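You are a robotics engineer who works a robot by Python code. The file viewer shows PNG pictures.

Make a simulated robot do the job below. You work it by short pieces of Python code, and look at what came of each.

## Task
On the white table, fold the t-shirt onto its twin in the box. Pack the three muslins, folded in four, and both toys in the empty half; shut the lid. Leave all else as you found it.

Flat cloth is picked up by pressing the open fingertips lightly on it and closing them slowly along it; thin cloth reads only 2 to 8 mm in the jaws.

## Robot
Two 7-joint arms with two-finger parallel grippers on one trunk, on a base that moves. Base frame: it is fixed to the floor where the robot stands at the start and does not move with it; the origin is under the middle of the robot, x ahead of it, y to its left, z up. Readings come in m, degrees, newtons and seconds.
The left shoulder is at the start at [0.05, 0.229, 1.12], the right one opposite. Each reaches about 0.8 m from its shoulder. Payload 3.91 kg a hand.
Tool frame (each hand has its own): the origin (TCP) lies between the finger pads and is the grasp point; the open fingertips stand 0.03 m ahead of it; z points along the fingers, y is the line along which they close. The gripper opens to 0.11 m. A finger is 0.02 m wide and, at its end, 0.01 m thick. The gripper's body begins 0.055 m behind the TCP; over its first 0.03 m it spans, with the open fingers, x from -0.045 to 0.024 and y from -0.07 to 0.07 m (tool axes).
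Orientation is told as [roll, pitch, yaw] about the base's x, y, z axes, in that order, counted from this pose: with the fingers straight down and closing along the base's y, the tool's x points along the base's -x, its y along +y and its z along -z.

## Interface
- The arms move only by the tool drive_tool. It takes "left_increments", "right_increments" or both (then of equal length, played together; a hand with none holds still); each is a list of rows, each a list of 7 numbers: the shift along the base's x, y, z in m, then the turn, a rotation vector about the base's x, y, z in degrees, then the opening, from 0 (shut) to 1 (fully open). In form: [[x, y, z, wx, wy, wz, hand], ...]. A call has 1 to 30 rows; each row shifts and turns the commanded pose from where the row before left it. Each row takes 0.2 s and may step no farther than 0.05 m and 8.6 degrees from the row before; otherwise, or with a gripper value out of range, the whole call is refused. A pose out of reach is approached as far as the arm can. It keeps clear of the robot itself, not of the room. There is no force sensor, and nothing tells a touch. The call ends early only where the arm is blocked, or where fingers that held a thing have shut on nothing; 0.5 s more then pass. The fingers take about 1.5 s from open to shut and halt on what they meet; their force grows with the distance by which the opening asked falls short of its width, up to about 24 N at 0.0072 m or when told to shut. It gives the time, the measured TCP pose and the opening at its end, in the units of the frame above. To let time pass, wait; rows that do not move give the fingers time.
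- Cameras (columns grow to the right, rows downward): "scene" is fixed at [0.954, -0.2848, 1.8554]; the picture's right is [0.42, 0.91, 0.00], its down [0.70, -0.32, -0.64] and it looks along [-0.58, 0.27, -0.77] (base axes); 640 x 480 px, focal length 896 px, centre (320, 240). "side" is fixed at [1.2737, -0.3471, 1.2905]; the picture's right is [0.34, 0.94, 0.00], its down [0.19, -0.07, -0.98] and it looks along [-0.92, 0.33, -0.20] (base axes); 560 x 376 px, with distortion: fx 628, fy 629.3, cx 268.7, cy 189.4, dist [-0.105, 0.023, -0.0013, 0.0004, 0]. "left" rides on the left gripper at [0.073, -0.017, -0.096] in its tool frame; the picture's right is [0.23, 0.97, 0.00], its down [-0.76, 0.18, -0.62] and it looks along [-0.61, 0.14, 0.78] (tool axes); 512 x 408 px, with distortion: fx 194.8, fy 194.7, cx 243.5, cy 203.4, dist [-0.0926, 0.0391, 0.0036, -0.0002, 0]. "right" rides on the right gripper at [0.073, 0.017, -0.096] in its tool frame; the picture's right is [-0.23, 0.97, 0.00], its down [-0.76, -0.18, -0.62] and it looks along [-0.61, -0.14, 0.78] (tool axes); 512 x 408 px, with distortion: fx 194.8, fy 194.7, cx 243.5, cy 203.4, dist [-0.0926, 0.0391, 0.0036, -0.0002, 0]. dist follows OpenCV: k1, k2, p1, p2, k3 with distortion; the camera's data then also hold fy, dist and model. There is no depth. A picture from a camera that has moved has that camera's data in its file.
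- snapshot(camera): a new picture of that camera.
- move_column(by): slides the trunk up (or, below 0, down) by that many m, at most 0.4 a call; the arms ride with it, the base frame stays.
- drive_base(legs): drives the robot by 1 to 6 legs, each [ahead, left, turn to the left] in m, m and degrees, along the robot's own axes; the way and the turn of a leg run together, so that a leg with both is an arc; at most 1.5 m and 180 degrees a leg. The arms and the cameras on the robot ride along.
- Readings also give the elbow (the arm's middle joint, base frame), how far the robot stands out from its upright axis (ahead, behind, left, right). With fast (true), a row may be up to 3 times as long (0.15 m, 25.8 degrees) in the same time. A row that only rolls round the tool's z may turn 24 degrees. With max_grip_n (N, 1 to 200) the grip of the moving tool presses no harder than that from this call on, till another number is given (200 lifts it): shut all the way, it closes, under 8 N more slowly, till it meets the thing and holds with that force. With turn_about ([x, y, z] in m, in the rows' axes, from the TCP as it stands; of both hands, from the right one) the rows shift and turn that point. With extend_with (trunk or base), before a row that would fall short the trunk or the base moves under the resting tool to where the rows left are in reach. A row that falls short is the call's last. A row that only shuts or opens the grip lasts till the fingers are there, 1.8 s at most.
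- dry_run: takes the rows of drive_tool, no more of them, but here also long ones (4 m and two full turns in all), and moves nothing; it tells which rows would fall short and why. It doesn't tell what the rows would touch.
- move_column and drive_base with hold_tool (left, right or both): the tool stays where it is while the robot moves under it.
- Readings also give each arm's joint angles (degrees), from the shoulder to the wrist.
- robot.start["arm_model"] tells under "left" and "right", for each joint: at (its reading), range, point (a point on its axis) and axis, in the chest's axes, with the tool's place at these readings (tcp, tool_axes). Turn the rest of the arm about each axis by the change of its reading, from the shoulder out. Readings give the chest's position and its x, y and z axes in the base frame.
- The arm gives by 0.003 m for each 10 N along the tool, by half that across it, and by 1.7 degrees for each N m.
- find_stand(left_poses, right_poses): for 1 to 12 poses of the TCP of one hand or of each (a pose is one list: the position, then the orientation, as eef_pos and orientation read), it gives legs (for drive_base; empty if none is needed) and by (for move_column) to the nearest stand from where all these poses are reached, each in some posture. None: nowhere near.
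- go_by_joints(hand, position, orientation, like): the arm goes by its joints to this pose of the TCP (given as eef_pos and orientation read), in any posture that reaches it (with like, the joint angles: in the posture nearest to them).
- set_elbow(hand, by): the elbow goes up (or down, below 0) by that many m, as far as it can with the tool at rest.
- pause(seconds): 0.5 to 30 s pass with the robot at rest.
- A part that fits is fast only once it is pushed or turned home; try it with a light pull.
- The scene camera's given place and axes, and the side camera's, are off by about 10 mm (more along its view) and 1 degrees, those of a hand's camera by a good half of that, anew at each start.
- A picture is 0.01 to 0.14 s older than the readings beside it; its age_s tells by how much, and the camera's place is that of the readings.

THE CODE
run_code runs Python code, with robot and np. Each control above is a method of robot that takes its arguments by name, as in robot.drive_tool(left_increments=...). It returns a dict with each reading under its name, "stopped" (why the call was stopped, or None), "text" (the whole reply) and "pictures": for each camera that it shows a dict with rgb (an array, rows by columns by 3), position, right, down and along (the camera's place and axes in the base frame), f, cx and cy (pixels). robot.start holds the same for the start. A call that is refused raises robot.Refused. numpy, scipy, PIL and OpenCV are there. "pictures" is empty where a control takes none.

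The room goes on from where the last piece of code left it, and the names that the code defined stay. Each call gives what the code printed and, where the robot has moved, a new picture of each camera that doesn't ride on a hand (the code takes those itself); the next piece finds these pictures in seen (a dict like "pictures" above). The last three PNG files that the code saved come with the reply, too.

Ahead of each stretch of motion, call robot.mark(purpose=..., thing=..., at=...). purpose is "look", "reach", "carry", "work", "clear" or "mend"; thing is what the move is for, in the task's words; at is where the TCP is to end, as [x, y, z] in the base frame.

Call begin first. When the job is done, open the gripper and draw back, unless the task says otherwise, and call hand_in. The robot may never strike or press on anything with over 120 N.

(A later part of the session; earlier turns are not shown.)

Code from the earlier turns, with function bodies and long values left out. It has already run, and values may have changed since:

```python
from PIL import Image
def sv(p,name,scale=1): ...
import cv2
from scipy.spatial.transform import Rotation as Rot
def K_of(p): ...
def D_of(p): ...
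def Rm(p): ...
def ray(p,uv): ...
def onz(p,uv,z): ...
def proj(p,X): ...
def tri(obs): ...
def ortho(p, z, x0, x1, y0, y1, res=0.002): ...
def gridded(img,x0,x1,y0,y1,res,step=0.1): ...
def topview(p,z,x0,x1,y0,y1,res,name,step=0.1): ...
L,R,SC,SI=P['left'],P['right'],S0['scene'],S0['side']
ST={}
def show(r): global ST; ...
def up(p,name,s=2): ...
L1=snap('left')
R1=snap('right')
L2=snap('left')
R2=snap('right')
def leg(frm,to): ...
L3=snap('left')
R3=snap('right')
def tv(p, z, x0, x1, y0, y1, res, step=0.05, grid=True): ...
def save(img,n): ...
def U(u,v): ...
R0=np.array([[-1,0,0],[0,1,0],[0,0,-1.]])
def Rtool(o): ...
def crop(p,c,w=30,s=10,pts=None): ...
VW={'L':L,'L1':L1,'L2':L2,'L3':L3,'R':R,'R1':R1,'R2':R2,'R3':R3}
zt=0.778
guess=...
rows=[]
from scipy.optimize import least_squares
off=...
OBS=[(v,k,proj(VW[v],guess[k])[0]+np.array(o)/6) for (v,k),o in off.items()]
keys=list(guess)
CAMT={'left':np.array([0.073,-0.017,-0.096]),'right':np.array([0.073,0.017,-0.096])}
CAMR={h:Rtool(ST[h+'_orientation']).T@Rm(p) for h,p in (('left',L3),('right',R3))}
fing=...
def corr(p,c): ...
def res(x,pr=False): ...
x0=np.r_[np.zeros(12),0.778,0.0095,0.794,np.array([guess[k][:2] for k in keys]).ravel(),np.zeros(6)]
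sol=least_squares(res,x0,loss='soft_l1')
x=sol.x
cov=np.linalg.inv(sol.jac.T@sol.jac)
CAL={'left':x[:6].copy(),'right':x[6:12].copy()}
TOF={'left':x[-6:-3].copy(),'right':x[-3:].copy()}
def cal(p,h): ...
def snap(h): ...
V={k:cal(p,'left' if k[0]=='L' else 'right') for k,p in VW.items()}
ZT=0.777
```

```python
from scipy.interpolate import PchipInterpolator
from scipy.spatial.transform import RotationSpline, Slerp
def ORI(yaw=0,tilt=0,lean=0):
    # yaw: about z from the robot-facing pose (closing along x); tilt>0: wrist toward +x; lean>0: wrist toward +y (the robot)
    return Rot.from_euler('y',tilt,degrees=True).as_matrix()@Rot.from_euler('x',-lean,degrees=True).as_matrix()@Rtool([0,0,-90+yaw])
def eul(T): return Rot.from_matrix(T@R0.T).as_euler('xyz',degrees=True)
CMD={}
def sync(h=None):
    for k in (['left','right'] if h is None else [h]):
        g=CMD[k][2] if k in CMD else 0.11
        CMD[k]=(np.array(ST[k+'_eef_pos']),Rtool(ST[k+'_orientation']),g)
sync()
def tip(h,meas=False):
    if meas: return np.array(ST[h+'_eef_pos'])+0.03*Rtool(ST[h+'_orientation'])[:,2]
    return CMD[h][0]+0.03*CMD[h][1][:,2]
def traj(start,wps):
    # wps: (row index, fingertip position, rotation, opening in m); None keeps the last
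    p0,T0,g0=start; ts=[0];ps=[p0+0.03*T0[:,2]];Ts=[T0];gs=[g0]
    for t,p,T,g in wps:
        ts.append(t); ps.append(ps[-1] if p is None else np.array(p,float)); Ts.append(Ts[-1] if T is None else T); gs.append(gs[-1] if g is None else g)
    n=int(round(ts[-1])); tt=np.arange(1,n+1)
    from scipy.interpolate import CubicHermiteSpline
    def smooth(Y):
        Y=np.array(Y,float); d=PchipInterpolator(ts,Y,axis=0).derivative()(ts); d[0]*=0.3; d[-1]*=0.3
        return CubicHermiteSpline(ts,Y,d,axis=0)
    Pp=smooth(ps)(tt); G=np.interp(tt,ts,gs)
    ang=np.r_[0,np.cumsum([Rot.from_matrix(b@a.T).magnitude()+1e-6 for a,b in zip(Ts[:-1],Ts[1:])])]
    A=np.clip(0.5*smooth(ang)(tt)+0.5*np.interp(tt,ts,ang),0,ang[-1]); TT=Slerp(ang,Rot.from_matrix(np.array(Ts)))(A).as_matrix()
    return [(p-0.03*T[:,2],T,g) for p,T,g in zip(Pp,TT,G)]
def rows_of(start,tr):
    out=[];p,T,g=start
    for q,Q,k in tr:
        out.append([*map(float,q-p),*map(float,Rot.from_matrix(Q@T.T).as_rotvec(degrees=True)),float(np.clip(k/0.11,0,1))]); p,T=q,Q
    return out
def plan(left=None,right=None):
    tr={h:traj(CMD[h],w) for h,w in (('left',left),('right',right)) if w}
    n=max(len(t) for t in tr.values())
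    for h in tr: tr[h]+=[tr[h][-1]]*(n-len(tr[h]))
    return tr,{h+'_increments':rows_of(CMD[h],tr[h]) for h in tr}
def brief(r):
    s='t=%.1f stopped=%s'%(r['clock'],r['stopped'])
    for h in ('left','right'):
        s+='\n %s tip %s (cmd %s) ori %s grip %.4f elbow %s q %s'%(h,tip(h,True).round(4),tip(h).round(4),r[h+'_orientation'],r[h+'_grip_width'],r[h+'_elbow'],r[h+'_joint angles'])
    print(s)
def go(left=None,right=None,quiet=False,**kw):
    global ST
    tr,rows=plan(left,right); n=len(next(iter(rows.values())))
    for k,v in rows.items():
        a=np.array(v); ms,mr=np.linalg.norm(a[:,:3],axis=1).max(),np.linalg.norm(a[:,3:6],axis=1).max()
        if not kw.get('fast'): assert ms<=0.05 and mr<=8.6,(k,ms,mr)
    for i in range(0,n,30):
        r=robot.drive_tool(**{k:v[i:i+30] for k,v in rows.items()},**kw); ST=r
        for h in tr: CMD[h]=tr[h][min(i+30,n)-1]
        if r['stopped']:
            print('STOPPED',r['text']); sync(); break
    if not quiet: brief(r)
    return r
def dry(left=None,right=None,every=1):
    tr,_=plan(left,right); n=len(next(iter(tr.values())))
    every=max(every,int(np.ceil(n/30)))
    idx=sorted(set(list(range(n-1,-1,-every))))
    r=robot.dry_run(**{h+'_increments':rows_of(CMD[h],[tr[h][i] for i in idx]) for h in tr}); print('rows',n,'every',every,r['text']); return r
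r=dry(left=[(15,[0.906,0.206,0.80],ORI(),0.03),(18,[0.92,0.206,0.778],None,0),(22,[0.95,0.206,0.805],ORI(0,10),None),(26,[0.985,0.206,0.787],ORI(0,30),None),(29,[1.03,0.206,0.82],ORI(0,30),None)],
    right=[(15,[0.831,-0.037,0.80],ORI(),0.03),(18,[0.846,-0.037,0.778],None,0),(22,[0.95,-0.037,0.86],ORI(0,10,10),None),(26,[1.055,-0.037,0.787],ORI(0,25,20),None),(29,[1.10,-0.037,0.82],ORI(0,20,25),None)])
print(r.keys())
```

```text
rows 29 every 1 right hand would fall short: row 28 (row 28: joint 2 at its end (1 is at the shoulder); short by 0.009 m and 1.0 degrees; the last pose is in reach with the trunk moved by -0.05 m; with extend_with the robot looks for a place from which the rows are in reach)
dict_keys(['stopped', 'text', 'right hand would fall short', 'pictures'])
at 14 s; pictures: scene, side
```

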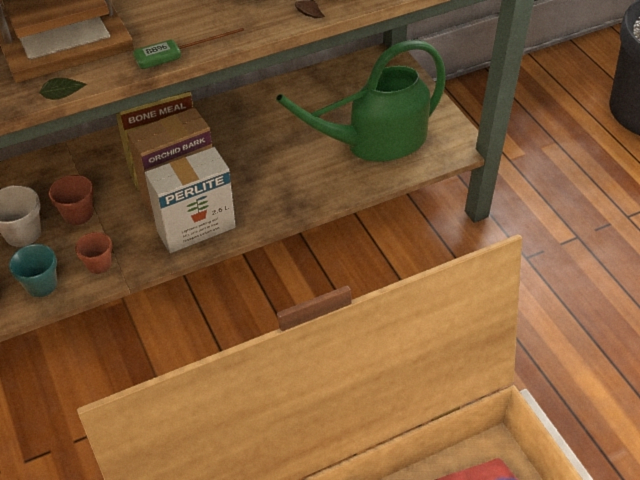

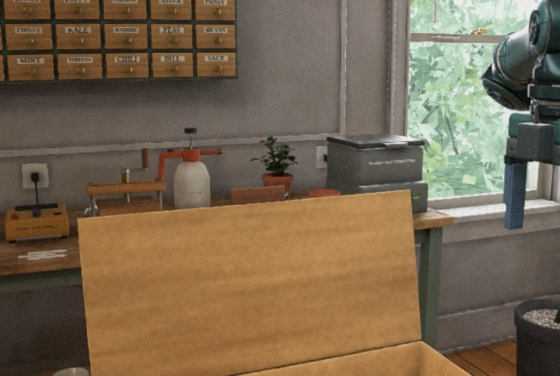

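```python
robot.mark(purpose='reach',thing="the t-shirt's right sleeve and hem corner",at=[0.831,-0.037,0.81])
go(left=[(8,[0.96,0.19,0.92],ORI(),0.05),(14,[0.908,0.205,0.802],ORI(),0.03)],
   right=[(7,[0.828,-0.01,0.94],ORI(),0.05),(14,[0.831,-0.036,0.802],ORI(),0.03)])
L4=snap('left');R4=snap('right')
up(L4,'a.png');up(R4,'b.png')
save(np.hstack([tv(L4,ZT+0.002,0.82,1.0,0.10,0.28,0.0003,0.02),tv(R4,ZT+0.002,0.74,0.92,-0.14,0.04,0.0003,0.02)]),'c.png')
```

```text
t=17.3 stopped=None
 left tip [0.9082 0.2048 0.8013] (cmd [0.908 0.205 0.802]) ori [0.1, -0.2, -90.1] grip 0.0300 elbow [1.1421, 0.1811, 1.209] q [109.5, -12.1, -124.5, 100.1, -73.8, 50.4, -79.2]
 right tip [ 0.8318 -0.0361  0.8015] (cmd [ 0.831 -0.036  0.802]) ori [-0.1, 0.1, -90.0] grip 0.0300 elbow [0.657, 0.1799, 1.134] q [94.6, 23.7, -117.8, 70.9, -76.7, 67.3, -137.0]
at 17 s; pictures: scene, side, a.png, b.png, c.png
```

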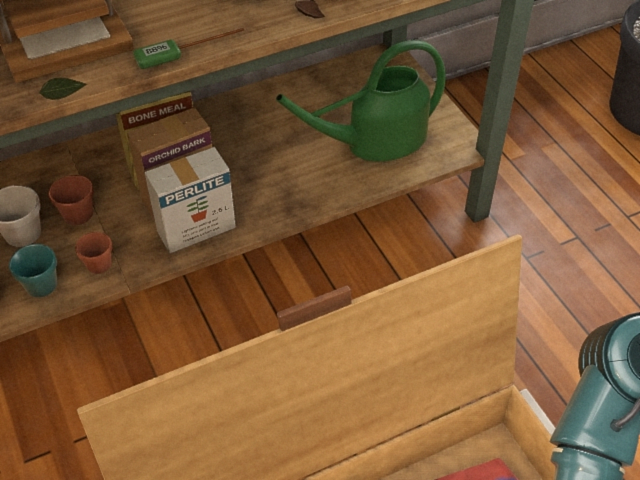

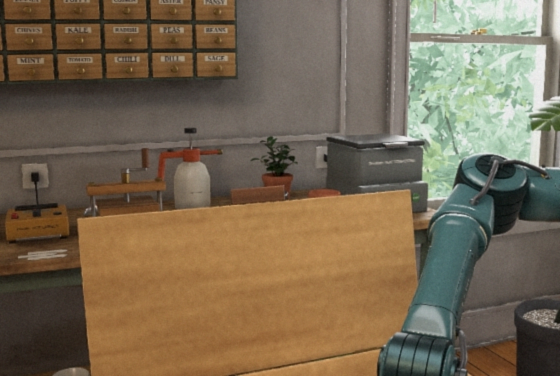

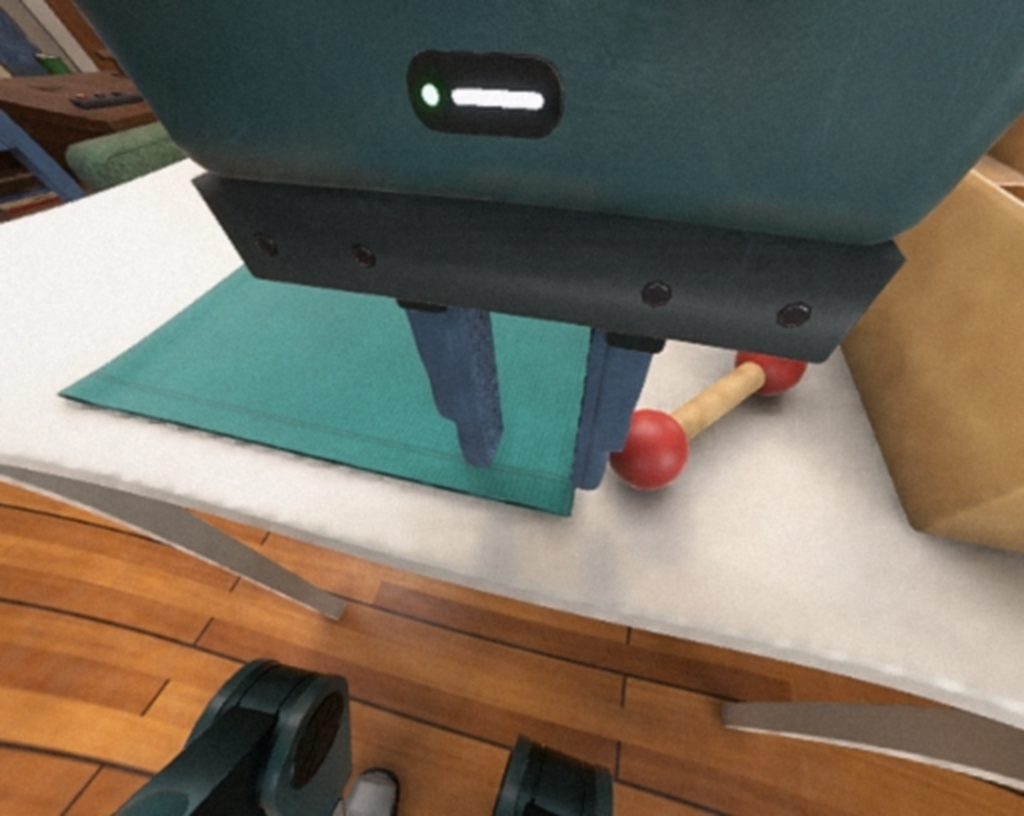

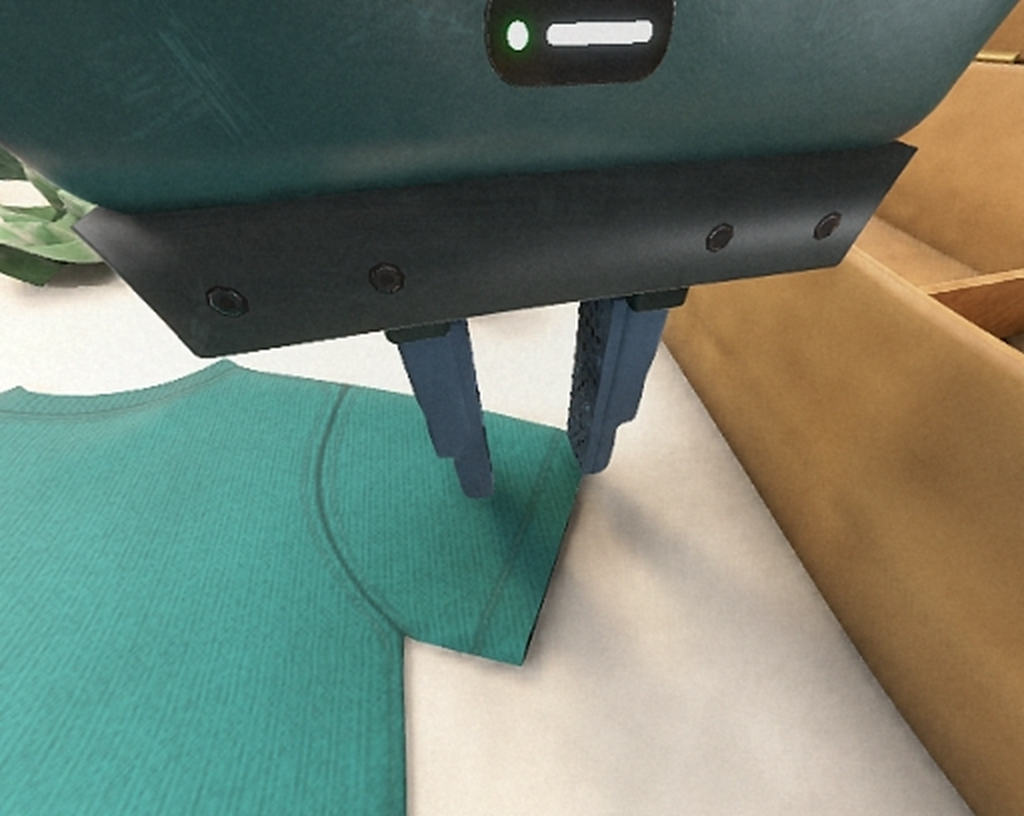

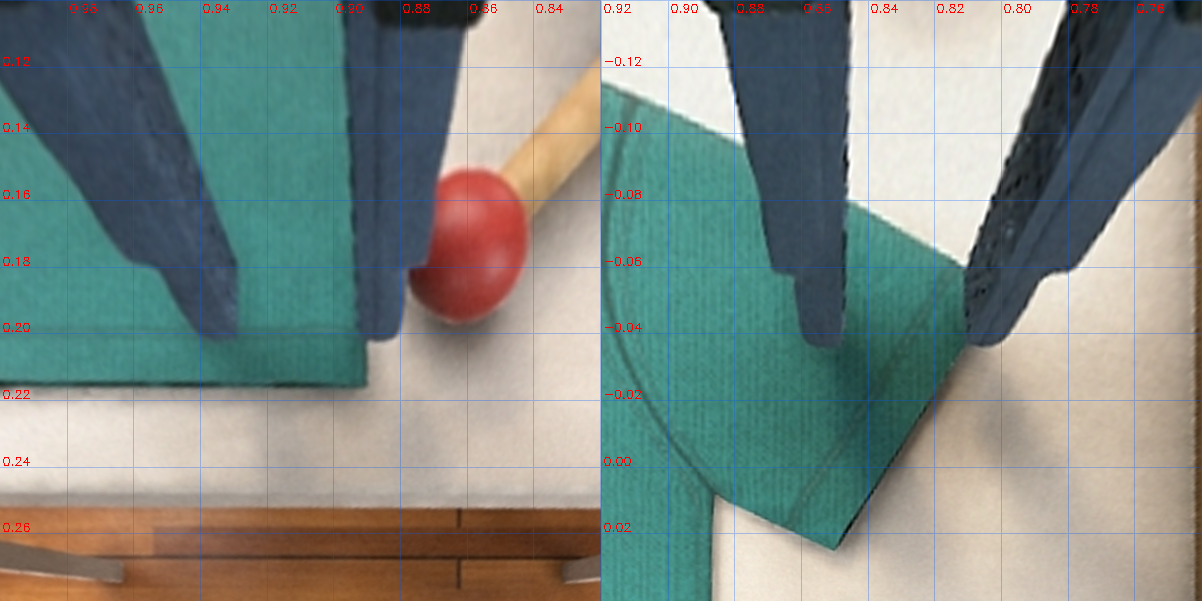

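```python
for z in (0.775,0.78,0.785,0.79):
    a=onz(L4,U(571,514),z);b=onz(L4,U(58,394),z)
    c=onz(R4,U(523,665),z);d=onz(R4,U(226,360),z);e=onz(R4,U(18,386),z);f=onz(R4,U(405,634),z)
    print(z,a.round(4),b.round(4),'|',c.round(4),d.round(4),e.round(4),f.round(4))
for z in (0.775,0.785):
    print(z,'L3 hemL',onz(V['L3'],U(495,746),z).round(4),'neckL',onz(V['L3'],U(619,472),z).round(4),'R3 hemR',onz(V['R3'],U(455,721),z).round(4),'neckR',onz(V['R3'],U(366,438),z).round(4),'sRb',onz(V['R3'],U(467,526),z).round(4))
print(tri([(L4,U(58,394)),(V['L3'],U(495,746))]),tri([(R4,U(523,665)),(V['R3'],U(467,526))]),tri([(R4,U(226,360)),(V['R3'],U(366,438))]))
print('ball2',tri([(L4,U(648,449)),(V['L3'],U(807,798)),(V['R3'],U(477,677))]))
print('box foot L4',onz(L4,U(912,527),ZT))
```

```text
0.775 [0.8897 0.213  0.775 ] [1.175  0.2111 0.775 ] | [0.8495 0.0248 0.775 ] [ 0.9806 -0.1495  0.775 ] [ 1.0761 -0.1502  0.775 ] [0.8866 0.007  0.775 ]
0.78 [0.8897 0.2152 0.78  ] [1.1658 0.2135 0.78  ] | [0.8495 0.0251 0.78  ] [ 0.9762 -0.1433  0.78  ] [ 1.0684 -0.1439  0.78  ] [0.8853 0.008  0.78  ]
0.785 [0.8897 0.2175 0.785 ] [1.1566 0.2158 0.785 ] | [0.8495 0.0255 0.785 ] [ 0.9718 -0.137   0.785 ] [ 1.0608 -0.1376  0.785 ] [0.8841 0.0089 0.785 ]
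0.79 [0.8897 0.2198 0.79  ] [1.1474 0.2181 0.79  ] | [0.8495 0.0258 0.79  ] [ 0.9673 -0.1308  0.79  ] [ 1.0531 -0.1314  0.79  ] [0.8828 0.0099 0.79  ]
0.775 L3 hemL [1.1563 0.217  0.775 ] neckL [ 1.0651 -0.1399  0.775 ] R3 hemR [0.8883 0.217  0.775 ] neckR [ 0.973 -0.14   0.775] sRb [0.8484 0.0251 0.775 ]
0.785 L3 hemL [1.1557 0.2161 0.785 ] neckL [ 1.0662 -0.1339  0.785 ] R3 hemR [0.8867 0.2171 0.785 ] neckR [ 0.9695 -0.1321  0.785 ] sRb [0.8476 0.0294 0.785 ]
(array([1.15570114, 0.21605509, 0.78549476]), [0.1, 0.0]) (array([0.84899382, 0.0245673 , 0.77348607]), [0.8, 0.2]) (array([ 0.96695223, -0.12857936,  0.7907572 ]), [1.1, 0.4])
ball2 (array([0.86097539, 0.18579795, 0.79415364]), [2.6, 1.4, 1.2])
box foot L4 [0.74638064 0.18974331 0.777     ]
at 17 s; pictures: none, as the robot has not moved
```

```python
go(left=[(4,[0.911,0.205,0.779],None,None)],right=[(4,[0.833,-0.039,0.781],None,None)])
L5=snap('left');R5=snap('right')
def zoom(p,c=(512,450),w=220,s=2.5):
    a=np.array(Image.fromarray(np.rot90(p['rgb'],2)).resize((1024,816),Image.LANCZOS).crop((c[0]-w,c[1]-int(w*.8),c[0]+w,c[1]+int(w*.8))).resize((int(w*s),int(w*s*.8)),Image.LANCZOS)); return a
save(np.hstack([zoom(L5,s=3),zoom(R5,s=3)]),'a.png')
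for z in (0.78,0.785): pass
```

```text
t=18.5 stopped=None
 left tip [0.9112 0.2051 0.7805] (cmd [0.911 0.205 0.779]) ori [0.1, -0.3, -90.1] grip 0.0300 elbow [1.153, 0.1689, 1.1729] q [102.0, -9.8, -122.8, 99.1, -82.1, 54.4, -76.8]
 right tip [ 0.8337 -0.0397  0.7861] (cmd [ 0.833 -0.039  0.781]) ori [-0.2, 0.0, -90.0] grip 0.0300 elbow [0.6639, 0.177, 1.124] q [92.4, 22.3, -118.0, 68.1, -77.1, 66.0, -137.8]
at 18 s; pictures: scene, side, a.png
```

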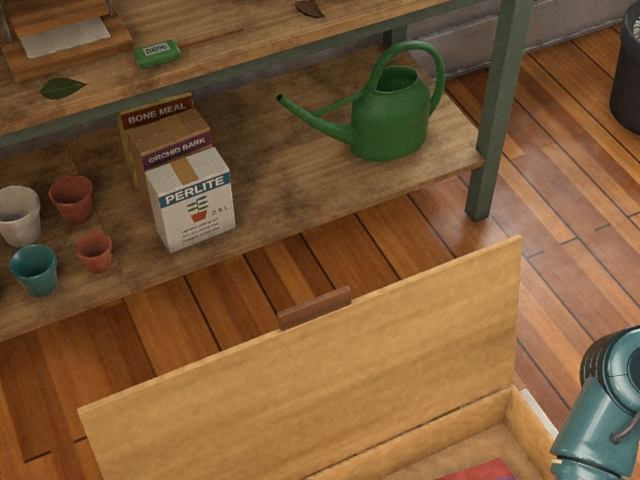

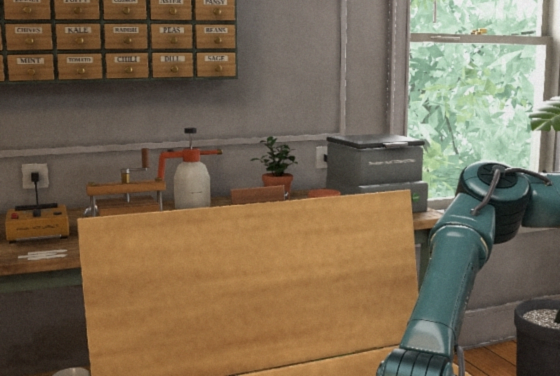

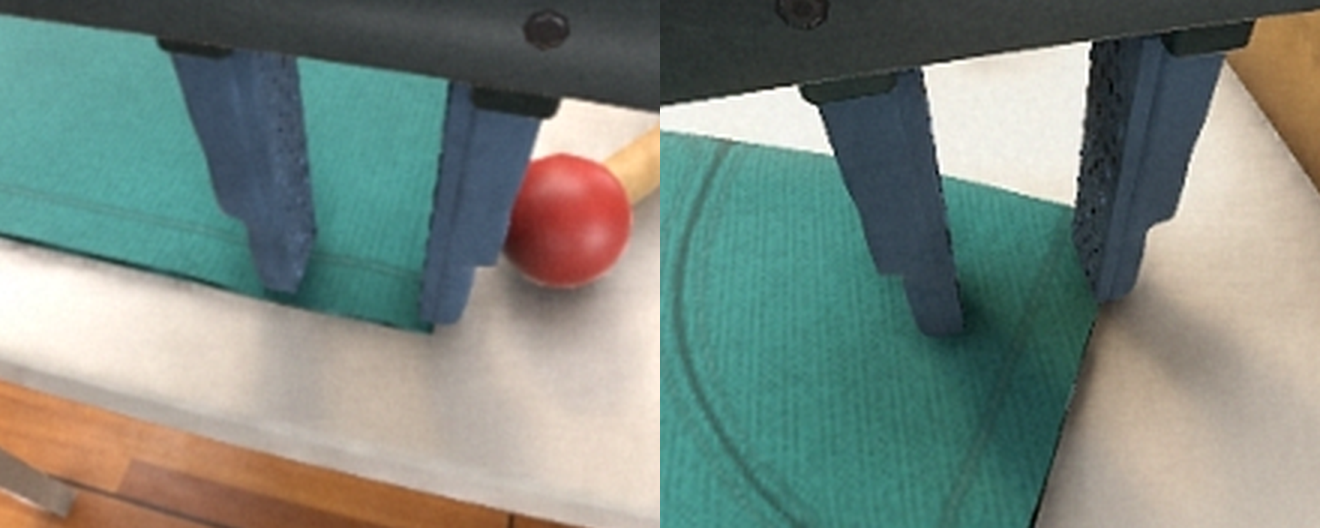

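```python
def lin(h,n,dp,g1,T=None):
    p0=tip(h); g0=CMD[h][2]
    return [(i,p0+np.array(dp)*i/n,None,g0+(g1-g0)*i/n) for i in range(1,n+1)]
robot.mark(purpose='work',thing='fold the t-shirt: right side',at=[1.05,-0.039,0.82])
wl=lin('left',6,[0.012,0,0],0)+[(8,None,None,0)]
wr=[(i,p+np.array([0,0,0.003]),T,g) for i,p,T,g in lin('right',6,[0.012,0,0],0)]+[(8,None,None,0)]
go(left=wl,right=wr)
L5=snap('left');R5=snap('right')
save(np.hstack([zoom(L5,s=3),zoom(R5,s=3)]),'a.png')
```

```text
t=20.1 stopped=None
 left tip [0.9224 0.2048 0.7804] (cmd [0.923 0.205 0.779]) ori [-0.3, -0.2, -90.1] grip 0.0048 elbow [1.1639, 0.167, 1.1769] q [102.6, -7.8, -123.4, 101.6, -83.3, 53.3, -76.2]
 right tip [ 0.8449 -0.0402  0.7863] (cmd [ 0.845 -0.039  0.784]) ori [-0.1, 0.2, -90.1] grip 0.0016 elbow [0.671, 0.1743, 1.1231] q [92.2, 20.8, -117.6, 67.4, -76.9, 66.4, -137.0]
at 20 s; pictures: scene, side, a.png
```

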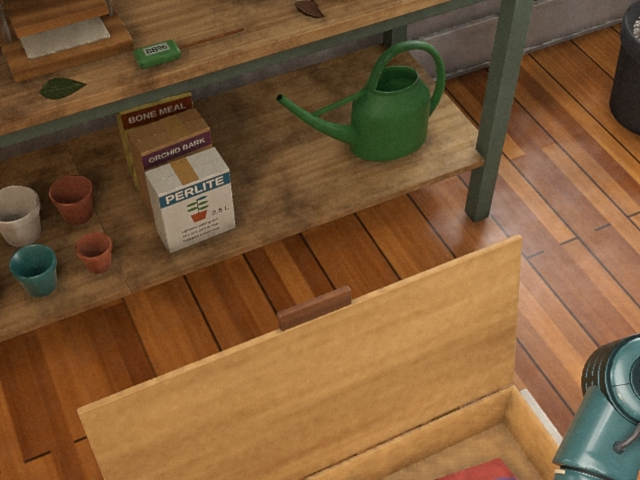

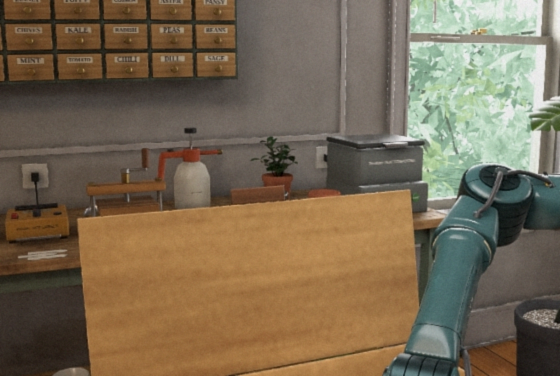

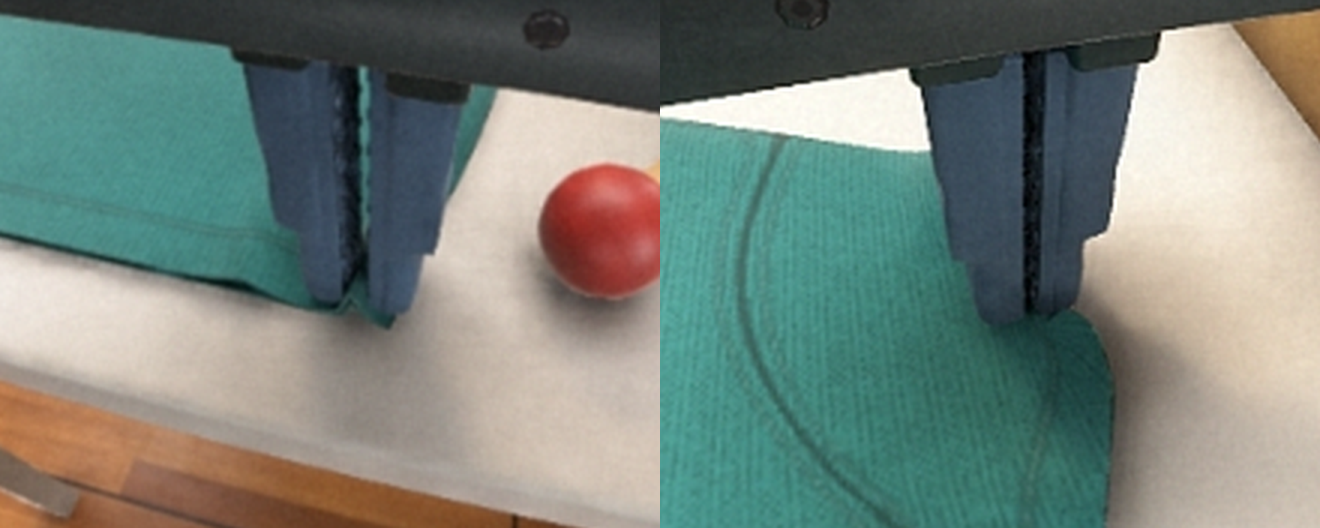

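```python
go(left=[(2,[0.925,0.205,0.792],None,None),(8,[0.952,0.205,0.812],ORI(0,10),None)],
   right=[(2,[0.850,-0.039,0.806],None,None),(5,[0.885,-0.039,0.853],ORI(0,3,4),None),(8,[0.948,-0.039,0.875],ORI(0,8,8),None)])
L5=snap('left');R5=snap('right')
up(L5,'a.png');up(R5,'b.png')
```

```text
t=22.5 stopped=None
 left tip [0.9523 0.2049 0.8118] (cmd [0.952 0.205 0.812]) ori [-9.9, -0.2, -90.1] grip 0.0048 elbow [1.2351, 0.1672, 1.1989] q [106.8, 5.3, -122.9, 114.8, -89.8, 45.6, -74.1]
 right tip [ 0.949  -0.0395  0.8752] (cmd [ 0.948 -0.039  0.875]) ori [-8.1, -7.9, -88.7] grip 0.0016 elbow [0.7512, 0.1661, 1.18] q [102.9, 5.8, -117.3, 69.3, -79.3, 73.8, -121.0]
at 23 s; pictures: scene, side, a.png, b.png
```

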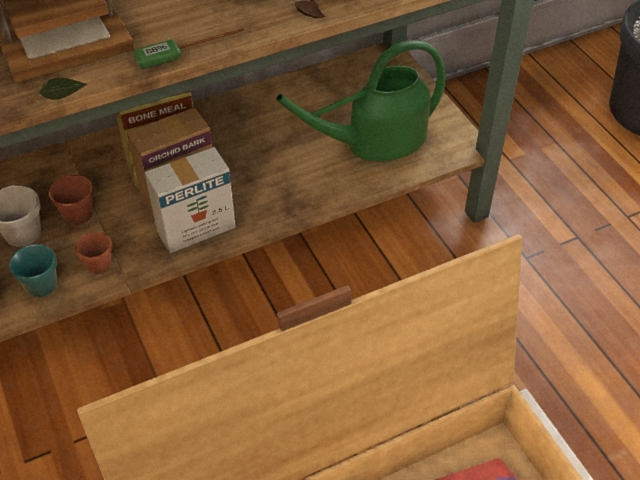

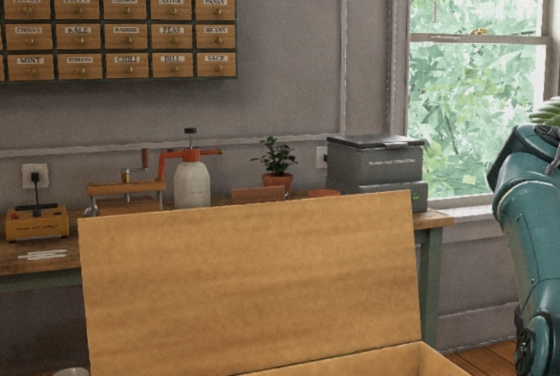

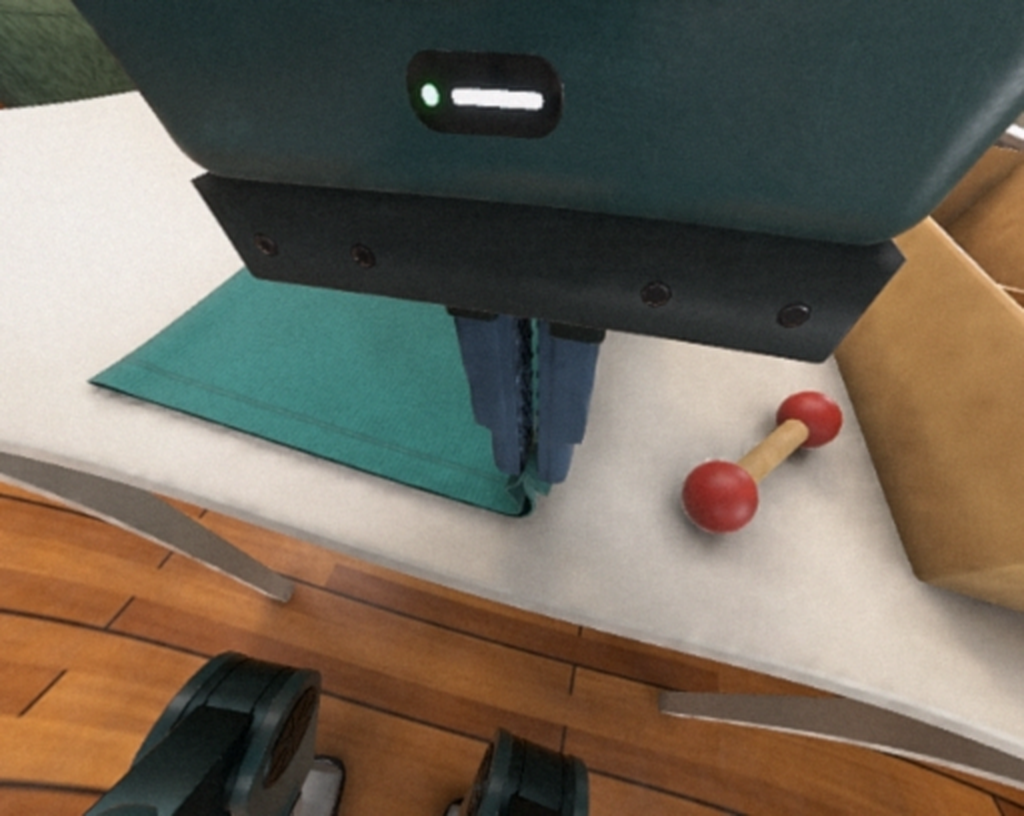

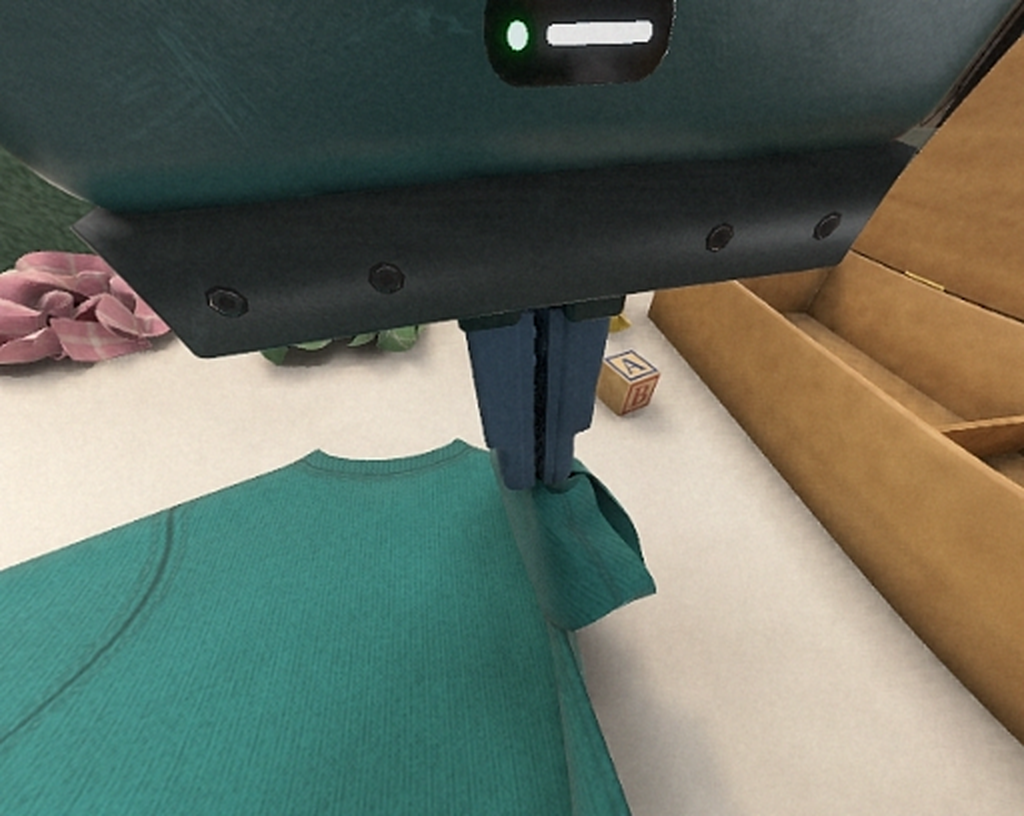

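```python
print(onz(L5,U(531,512),0.787),onz(L5,U(90,381),0.785))
wl=[(4,[0.975,0.205,0.808],ORI(0,22),None),(8,[0.986,0.205,0.796],ORI(0,33),None)]
wr=[(4,[1.02,-0.039,0.848],ORI(0,17,15),None),(8,[1.056,-0.039,0.80],ORI(0,25,20),None)]
dry(left=wl,right=wr)
go(left=wl,right=wr)
L5=snap('left');R5=snap('right')
up(L5,'a.png');up(R5,'b.png')
save(np.hstack([tv(L5,0.786,0.86,1.2,0.0,0.28,0.0005,0.02),tv(R5,0.786,0.86,1.2,-0.16,0.12,0.0005,0.02)]),'c.png')
```

```text
[0.94619782 0.21629927 0.787     ] [1.15002067 0.21794877 0.785     ]
rows 8 every 1 every row is in reach
t=25.0 stopped=None
 left tip [0.9868 0.2049 0.7958] (cmd [0.986 0.205 0.796]) ori [-32.9, -0.1, -89.9] grip 0.0048 elbow [1.3531, 0.1848, 1.1509] q [98.9, 27.7, -129.9, 124.6, -117.6, 24.3, -70.8]
 right tip [ 1.0562 -0.0401  0.8001] (cmd [ 1.056 -0.039  0.8  ]) ori [-26.2, -18.3, -81.4] grip 0.0016 elbow [0.9042, 0.1938, 1.0782] q [83.0, -23.3, -114.5, 38.2, -106.4, 83.9, -117.6]
at 25 s; pictures: scene, side, a.png, b.png, c.png
```

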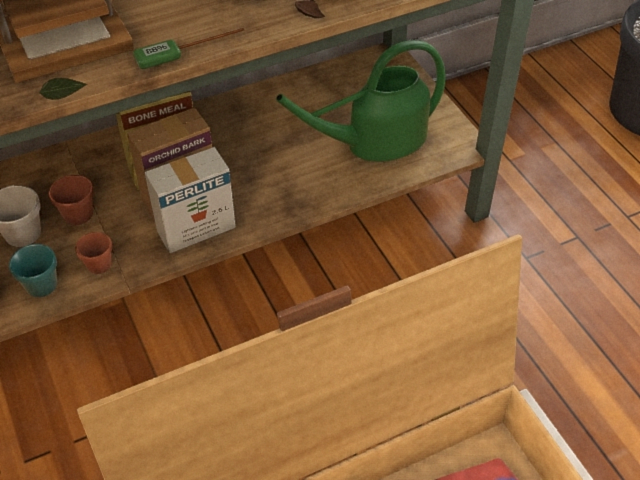

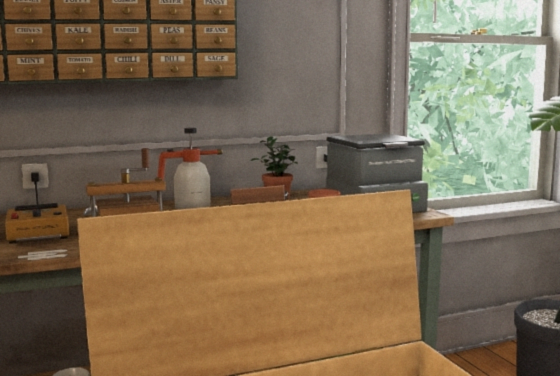

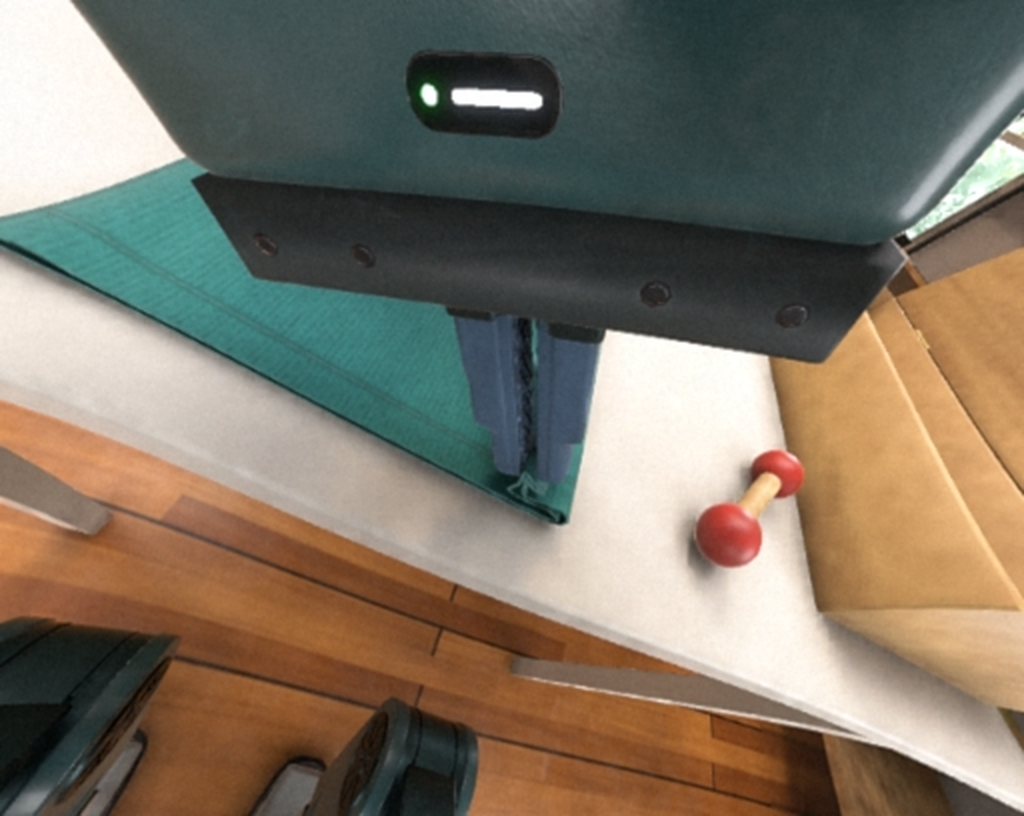

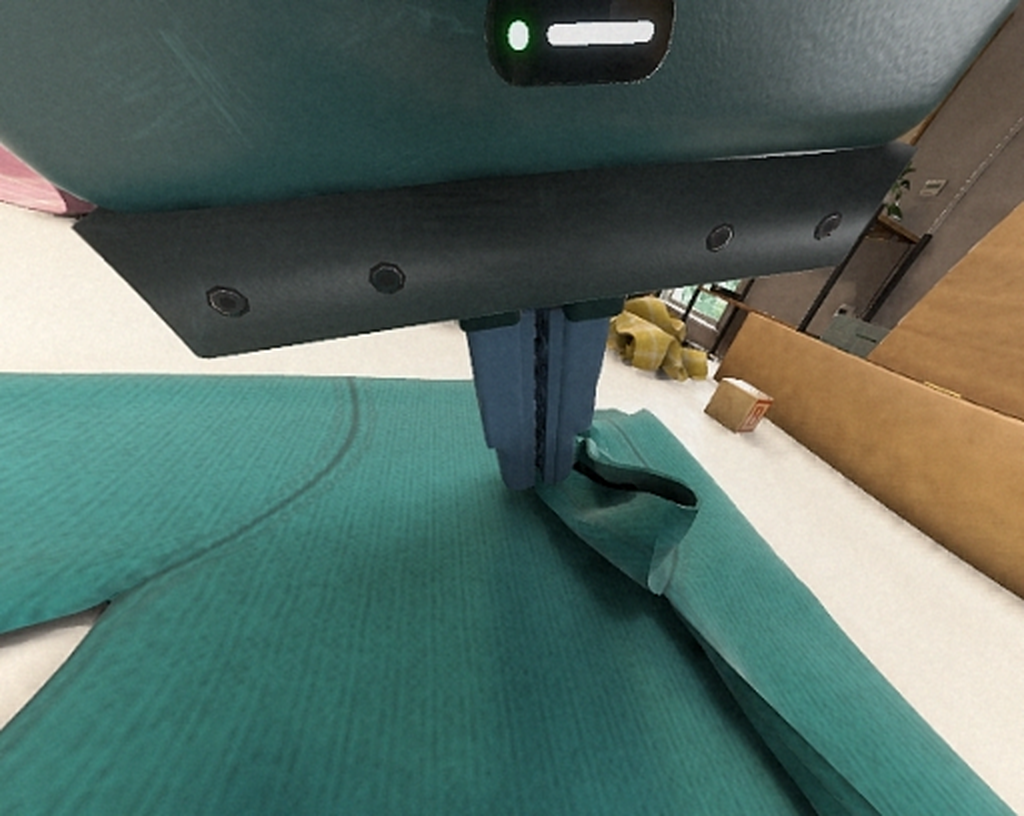

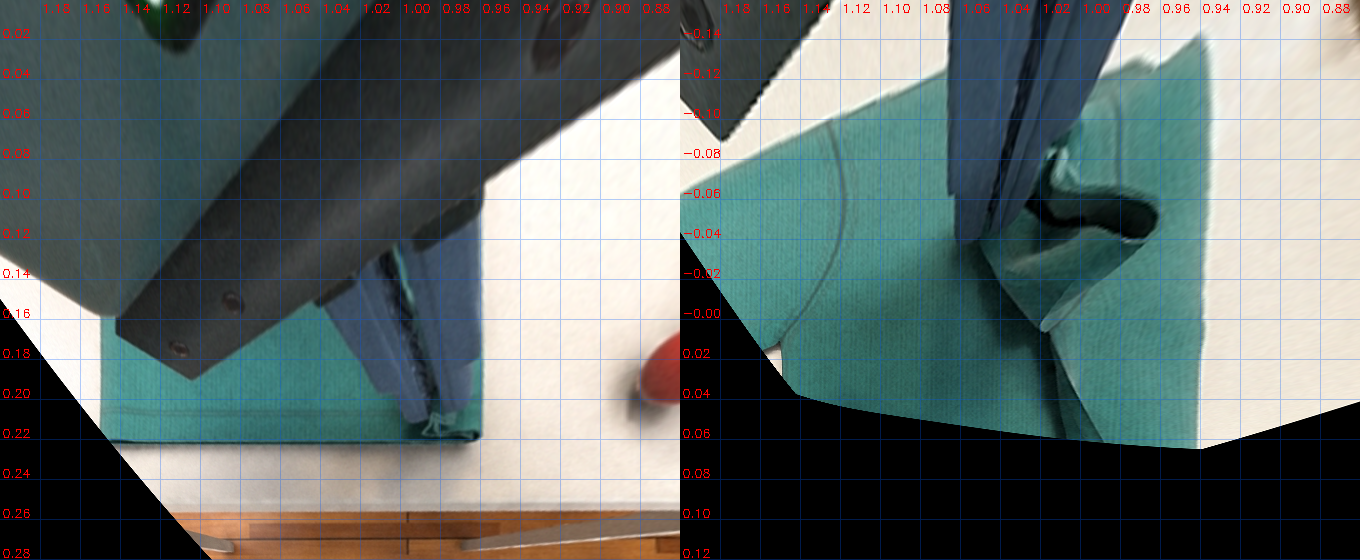

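```python
go(left=[(2,[0.974,0.205,0.796],None,None),(3,[0.975,0.205,0.797],None,0.012),(5,[0.985,0.205,0.80],None,0.024),(8,[1.02,0.205,0.83],None,0.03)],
   right=[(2,None,None,None),(3,[1.056,-0.039,0.801],None,0.012),(5,[1.060,-0.039,0.808],None,0.024),(8,[1.066,-0.035,0.85],ORI(0,18,20),0.03)],quiet=True)
robot.mark(purpose='reach',thing="the t-shirt's left sleeve and hem corner",at=[1.21,-0.02,0.81])
go(left=[(9,[1.2,0.12,0.98],ORI(0,0,0),0.03)],right=[(9,[0.97,0.12,0.98],ORI(0,0,0),0.03)])
L6=snap('left');R6=snap('right')
up(R6,'b.png')
save(np.hstack([tv(L6,0.786,0.88,1.28,-0.18,0.28,0.0006,0.02),tv(R6,0.786,0.88,1.28,-0.18,0.28,0.0006,0.02)]),'c.png')
```

```text
t=29.8 stopped=None
 left tip [1.201  0.1194 0.9801] (cmd [1.2  0.12 0.98]) ori [0.0, 0.2, -90.1] grip 0.0308 elbow [1.441, 0.2912, 1.256] q [131.0, 47.5, -124.2, 115.8, -66.3, 77.7, -122.2]
 right tip [0.9701 0.1198 0.9808] (cmd [0.97 0.12 0.98]) ori [0.2, -0.4, -89.8] grip 0.0280 elbow [0.6772, 0.175, 1.159] q [97.2, 20.1, -83.3, 102.9, -81.6, 97.2, -96.9]
at 30 s; pictures: scene, side, b.png, c.png
```

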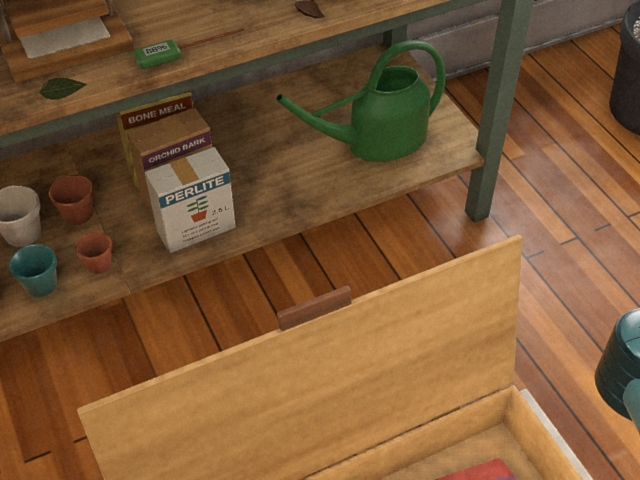

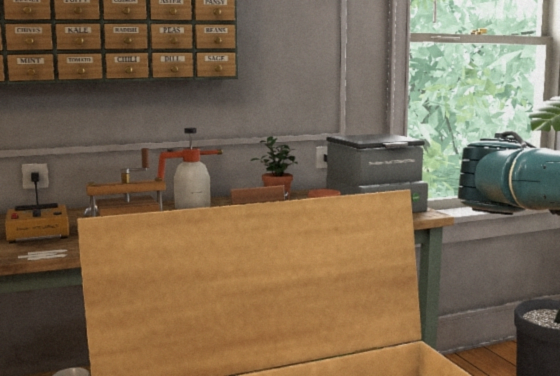

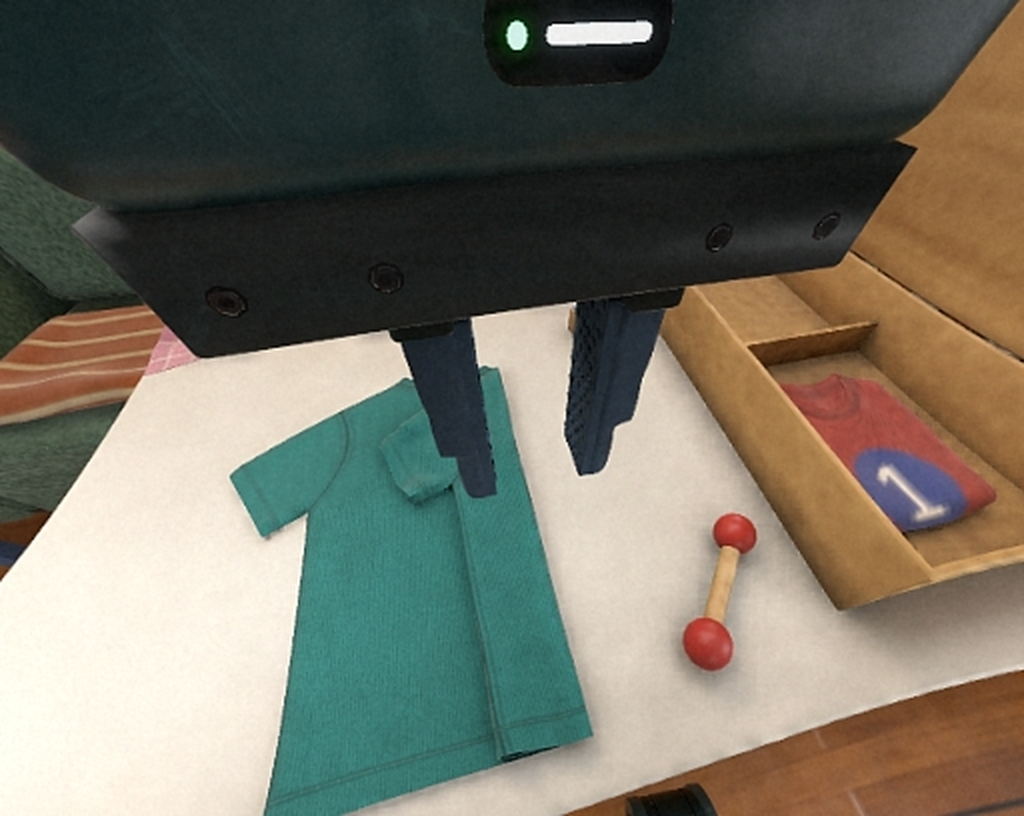

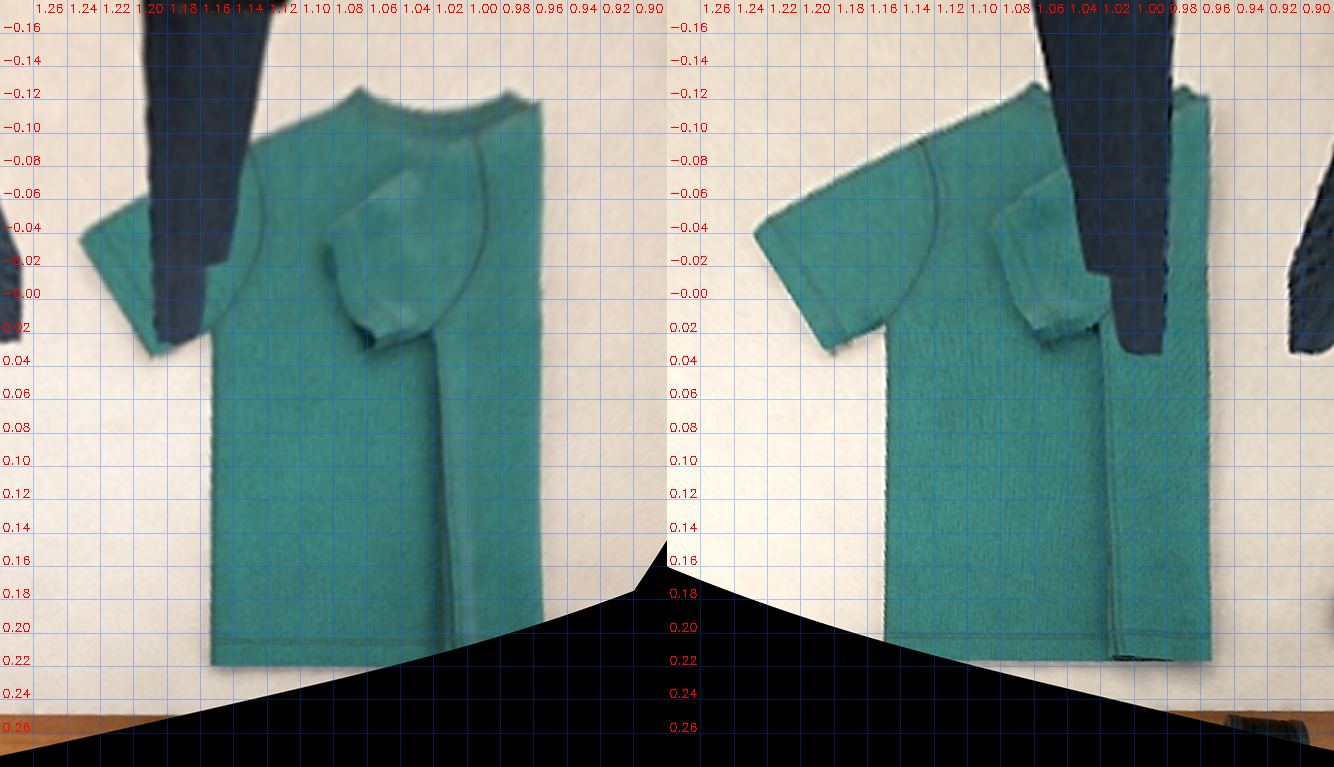

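```python
wl=[(7,[1.203,-0.032,0.82],ORI(),0.03),(11,[1.203,-0.035,0.7785],ORI(),0.03)]
wr=[(7,[1.124,0.203,0.82],ORI(),0.03),(11,[1.128,0.205,0.7845],ORI(),0.03)]
d=dry(left=wl+[(15,[1.10,-0.035,0.875],ORI(0,-8,8),0),(19,[1.009,-0.035,0.796],ORI(0,-25,20),0),(22,[1.0,-0.035,0.85],ORI(0,-18,20),0)],right=wr+[(15,[1.10,0.205,0.81],ORI(0,-10),0),(19,[1.082,0.205,0.80],ORI(0,-33),0)])
if 'every row' in d['text']:
    go(left=wl,right=wr)
    L5=snap('left');R5=snap('right')
    save(np.hstack([zoom(L5,s=3),zoom(R5,s=3)]),'a.png')
```

```text
rows 22 every 1 every row is in reach
t=32.4 stopped=None
 left tip [ 1.2033 -0.0354  0.7798] (cmd [ 1.203  -0.035   0.7785]) ori [0.2, -0.1, -90.2] grip 0.0280 elbow [1.3562, 0.186, 1.1341] q [95.0, 28.6, -123.2, 72.1, -75.2, 62.5, -141.2]
 right tip [1.1283 0.2047 0.7849] (cmd [1.128  0.205  0.7845]) ori [0.1, 0.0, -89.9] grip 0.0284 elbow [0.834, 0.1729, 1.0599] q [79.2, -9.3, -101.6, 89.1, -100.7, 80.1, -80.2]
at 32 s; pictures: scene, side, a.png
```

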